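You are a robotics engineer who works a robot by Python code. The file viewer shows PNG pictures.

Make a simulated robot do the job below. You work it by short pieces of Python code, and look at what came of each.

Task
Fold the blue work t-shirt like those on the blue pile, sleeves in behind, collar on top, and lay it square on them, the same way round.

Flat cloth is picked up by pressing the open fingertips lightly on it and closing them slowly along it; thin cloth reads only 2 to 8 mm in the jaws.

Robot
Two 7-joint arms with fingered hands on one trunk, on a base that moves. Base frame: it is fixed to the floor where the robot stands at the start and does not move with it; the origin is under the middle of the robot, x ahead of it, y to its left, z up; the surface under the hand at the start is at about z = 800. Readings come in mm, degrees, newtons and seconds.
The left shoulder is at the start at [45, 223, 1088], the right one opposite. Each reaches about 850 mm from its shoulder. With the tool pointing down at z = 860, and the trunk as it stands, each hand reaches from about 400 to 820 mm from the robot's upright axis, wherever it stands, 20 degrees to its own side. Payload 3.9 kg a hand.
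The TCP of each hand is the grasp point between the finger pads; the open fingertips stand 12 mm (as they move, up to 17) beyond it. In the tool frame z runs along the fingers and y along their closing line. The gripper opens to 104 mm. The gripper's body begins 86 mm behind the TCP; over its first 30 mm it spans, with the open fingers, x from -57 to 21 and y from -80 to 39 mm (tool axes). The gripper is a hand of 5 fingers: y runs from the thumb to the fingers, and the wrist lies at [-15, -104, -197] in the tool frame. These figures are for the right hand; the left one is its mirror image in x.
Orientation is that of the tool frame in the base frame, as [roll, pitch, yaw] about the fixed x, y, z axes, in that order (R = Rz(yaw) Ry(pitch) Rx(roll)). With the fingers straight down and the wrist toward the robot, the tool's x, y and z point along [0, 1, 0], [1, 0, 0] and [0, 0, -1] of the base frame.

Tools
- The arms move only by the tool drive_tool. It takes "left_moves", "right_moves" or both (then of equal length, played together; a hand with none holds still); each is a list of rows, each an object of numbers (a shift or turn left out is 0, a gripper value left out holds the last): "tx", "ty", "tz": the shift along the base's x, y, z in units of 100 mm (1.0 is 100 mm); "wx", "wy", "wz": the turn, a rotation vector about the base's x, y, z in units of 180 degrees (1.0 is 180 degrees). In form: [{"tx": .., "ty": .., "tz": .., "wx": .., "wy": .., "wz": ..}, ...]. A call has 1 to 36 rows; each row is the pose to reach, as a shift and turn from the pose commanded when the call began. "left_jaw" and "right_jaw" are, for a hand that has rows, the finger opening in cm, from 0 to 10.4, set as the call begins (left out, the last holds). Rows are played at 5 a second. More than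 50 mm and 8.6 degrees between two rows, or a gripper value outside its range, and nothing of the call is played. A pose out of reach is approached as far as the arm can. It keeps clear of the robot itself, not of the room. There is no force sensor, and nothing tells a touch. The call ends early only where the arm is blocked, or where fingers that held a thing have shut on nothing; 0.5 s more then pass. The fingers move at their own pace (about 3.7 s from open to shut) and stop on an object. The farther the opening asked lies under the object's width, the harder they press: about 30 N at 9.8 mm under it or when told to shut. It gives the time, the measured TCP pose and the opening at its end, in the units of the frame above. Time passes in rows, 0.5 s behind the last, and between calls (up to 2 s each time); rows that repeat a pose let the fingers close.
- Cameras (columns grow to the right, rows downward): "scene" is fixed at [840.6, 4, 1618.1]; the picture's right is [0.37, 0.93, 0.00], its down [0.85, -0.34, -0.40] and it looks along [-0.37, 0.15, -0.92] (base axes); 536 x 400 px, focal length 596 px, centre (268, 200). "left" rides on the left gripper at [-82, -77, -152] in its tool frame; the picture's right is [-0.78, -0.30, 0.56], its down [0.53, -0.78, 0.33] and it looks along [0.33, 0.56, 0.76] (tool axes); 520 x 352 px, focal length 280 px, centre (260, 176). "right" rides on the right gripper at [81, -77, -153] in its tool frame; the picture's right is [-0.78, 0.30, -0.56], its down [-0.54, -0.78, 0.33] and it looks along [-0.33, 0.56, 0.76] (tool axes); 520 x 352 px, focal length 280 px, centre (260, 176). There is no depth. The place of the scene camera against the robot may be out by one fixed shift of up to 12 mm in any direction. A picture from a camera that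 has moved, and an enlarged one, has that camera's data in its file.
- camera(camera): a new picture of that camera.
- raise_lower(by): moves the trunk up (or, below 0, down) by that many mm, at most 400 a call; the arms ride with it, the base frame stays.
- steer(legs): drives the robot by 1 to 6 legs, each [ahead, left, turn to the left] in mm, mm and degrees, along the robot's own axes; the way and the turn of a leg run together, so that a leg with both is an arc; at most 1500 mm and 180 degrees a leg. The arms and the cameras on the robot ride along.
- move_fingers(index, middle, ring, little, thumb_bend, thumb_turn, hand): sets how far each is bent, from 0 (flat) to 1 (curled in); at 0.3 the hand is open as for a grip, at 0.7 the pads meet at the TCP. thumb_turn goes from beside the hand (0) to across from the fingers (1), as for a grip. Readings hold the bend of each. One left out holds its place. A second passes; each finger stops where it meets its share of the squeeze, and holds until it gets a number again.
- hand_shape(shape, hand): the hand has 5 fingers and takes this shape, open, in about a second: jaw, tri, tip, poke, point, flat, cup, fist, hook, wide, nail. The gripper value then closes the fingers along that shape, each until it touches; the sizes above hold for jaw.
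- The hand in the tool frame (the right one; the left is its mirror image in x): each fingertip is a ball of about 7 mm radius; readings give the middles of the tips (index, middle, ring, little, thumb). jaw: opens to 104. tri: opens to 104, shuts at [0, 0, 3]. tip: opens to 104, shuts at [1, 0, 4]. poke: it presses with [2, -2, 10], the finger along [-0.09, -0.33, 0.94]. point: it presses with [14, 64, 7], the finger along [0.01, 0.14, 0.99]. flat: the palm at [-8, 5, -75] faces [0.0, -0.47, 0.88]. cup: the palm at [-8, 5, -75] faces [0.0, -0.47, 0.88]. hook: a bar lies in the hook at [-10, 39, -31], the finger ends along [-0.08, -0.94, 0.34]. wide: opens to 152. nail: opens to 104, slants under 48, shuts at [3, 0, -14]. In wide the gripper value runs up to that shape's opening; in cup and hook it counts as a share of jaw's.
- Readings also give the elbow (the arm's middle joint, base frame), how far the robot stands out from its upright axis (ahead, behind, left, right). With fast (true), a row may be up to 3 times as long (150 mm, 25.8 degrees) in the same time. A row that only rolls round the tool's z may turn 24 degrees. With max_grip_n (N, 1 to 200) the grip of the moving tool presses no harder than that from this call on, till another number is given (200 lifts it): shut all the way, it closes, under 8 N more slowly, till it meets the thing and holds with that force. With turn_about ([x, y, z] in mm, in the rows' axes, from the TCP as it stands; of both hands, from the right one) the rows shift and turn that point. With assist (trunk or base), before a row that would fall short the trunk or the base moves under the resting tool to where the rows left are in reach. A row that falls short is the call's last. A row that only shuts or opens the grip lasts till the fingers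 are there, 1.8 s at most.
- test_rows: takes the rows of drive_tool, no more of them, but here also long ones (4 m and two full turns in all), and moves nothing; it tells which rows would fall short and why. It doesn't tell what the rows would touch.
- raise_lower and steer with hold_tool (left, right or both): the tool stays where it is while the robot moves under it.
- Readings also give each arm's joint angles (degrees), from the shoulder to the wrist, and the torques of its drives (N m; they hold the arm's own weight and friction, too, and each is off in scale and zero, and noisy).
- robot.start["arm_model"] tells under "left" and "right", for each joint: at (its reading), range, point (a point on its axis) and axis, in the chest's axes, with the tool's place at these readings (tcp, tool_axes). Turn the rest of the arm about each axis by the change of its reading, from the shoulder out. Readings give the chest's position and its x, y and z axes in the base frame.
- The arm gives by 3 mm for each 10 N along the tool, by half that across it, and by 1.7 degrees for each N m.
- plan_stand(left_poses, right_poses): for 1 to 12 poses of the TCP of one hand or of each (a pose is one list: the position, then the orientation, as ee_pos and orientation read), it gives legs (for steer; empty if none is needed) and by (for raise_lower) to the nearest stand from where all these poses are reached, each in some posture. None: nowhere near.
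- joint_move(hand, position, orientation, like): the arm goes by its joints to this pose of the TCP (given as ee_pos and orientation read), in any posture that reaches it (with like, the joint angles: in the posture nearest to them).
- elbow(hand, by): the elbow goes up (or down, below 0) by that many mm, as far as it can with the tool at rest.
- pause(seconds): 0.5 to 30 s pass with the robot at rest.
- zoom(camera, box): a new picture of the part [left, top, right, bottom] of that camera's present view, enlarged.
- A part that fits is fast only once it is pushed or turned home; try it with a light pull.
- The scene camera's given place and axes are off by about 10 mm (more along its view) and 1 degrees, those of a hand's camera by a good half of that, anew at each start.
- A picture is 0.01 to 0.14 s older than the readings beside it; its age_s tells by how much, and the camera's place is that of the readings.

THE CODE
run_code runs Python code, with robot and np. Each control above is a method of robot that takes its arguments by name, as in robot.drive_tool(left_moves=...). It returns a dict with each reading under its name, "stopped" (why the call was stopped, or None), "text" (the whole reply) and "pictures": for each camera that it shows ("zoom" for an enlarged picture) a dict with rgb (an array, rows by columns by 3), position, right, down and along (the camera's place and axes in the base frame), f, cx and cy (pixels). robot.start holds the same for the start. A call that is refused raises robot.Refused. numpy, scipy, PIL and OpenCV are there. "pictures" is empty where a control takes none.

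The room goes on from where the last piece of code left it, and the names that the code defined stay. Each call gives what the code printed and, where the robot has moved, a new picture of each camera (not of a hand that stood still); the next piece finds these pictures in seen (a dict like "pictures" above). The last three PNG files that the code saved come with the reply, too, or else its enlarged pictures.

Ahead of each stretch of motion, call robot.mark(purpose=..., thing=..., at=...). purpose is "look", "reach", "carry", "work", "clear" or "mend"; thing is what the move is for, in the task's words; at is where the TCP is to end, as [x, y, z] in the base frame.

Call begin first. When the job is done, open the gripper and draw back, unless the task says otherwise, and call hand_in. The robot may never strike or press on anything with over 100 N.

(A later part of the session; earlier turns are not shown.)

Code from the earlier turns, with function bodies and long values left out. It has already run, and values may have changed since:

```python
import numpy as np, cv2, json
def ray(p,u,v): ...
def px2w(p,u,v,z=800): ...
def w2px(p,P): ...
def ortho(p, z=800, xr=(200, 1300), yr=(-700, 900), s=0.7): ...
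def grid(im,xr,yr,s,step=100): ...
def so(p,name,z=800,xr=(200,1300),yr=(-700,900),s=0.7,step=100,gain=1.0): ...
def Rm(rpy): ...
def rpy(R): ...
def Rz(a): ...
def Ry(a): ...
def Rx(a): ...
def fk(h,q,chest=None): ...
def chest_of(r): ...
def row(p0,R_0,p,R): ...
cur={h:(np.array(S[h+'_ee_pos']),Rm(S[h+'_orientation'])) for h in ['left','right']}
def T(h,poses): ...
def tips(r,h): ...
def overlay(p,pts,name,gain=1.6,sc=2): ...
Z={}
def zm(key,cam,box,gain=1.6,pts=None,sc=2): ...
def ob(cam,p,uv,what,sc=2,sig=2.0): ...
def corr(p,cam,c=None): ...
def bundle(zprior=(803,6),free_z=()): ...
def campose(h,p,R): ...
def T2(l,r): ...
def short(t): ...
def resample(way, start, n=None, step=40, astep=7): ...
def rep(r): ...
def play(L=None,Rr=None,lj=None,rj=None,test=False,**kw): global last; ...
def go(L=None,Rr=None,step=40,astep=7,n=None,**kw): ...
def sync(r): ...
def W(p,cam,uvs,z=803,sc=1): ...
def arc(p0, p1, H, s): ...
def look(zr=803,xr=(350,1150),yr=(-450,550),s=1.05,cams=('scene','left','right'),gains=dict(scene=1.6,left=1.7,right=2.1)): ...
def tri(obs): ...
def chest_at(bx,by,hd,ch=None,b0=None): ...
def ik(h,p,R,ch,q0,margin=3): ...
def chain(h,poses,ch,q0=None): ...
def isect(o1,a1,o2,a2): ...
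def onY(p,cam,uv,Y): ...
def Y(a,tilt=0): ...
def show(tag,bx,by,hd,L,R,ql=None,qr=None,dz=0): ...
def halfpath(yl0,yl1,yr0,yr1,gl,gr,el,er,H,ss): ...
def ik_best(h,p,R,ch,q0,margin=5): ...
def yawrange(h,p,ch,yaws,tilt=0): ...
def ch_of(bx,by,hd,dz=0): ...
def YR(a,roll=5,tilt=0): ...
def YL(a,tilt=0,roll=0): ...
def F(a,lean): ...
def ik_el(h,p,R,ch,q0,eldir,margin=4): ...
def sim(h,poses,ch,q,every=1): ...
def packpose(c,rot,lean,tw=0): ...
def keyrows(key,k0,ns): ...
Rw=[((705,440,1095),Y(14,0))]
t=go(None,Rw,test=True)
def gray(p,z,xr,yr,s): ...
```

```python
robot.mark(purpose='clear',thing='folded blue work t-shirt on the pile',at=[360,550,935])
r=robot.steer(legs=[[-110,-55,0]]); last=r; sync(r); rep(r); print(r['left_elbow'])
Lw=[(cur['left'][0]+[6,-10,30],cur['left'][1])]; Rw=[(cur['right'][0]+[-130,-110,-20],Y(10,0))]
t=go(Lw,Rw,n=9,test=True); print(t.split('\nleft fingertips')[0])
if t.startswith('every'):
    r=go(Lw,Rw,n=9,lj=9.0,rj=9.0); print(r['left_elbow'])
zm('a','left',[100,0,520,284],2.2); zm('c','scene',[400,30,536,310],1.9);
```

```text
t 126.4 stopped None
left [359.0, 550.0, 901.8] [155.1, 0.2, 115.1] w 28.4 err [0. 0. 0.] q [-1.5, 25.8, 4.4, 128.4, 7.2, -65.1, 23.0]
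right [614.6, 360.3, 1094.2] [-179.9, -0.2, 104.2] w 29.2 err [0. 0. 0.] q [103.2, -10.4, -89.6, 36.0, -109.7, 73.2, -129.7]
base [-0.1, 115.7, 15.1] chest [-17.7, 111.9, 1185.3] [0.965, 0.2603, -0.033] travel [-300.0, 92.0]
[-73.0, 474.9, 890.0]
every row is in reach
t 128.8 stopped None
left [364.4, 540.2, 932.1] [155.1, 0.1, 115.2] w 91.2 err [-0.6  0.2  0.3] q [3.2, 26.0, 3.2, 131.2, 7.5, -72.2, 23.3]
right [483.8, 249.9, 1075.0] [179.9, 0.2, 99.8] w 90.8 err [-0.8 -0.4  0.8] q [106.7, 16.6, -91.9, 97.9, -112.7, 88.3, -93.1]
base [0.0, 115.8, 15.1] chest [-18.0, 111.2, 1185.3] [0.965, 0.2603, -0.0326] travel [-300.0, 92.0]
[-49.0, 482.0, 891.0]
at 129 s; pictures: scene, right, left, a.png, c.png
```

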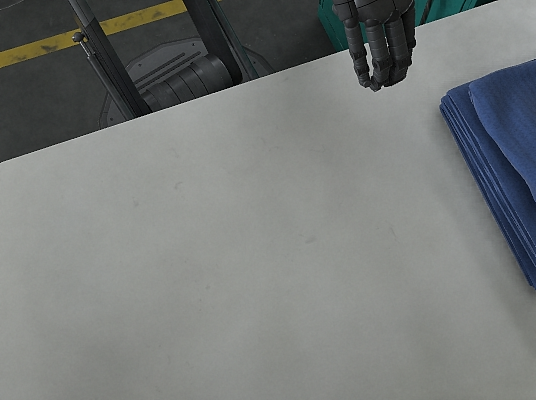

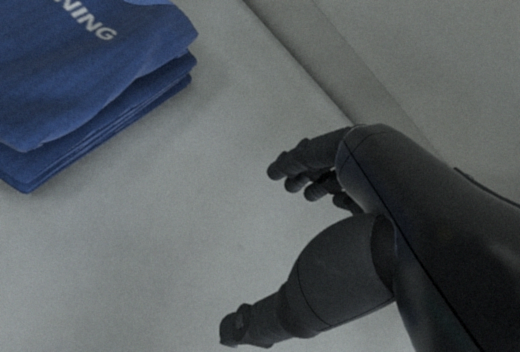

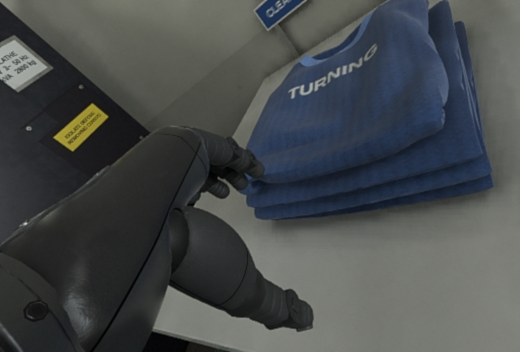

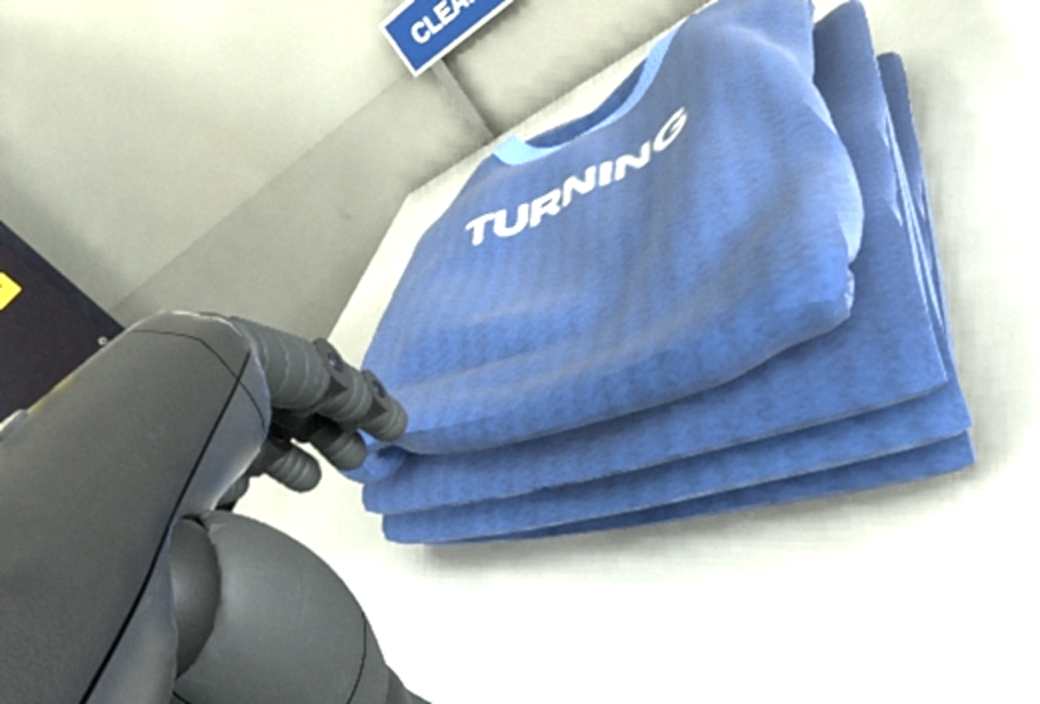

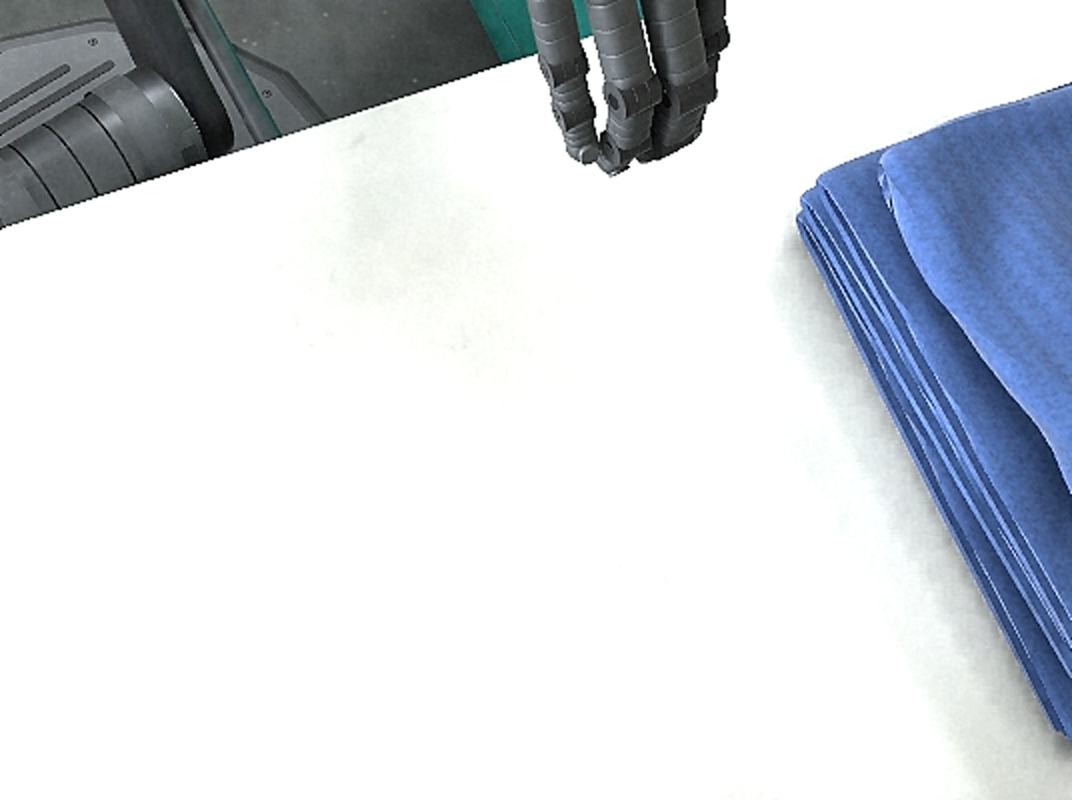

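Request:
hand_in()

```text
Handed in.
```

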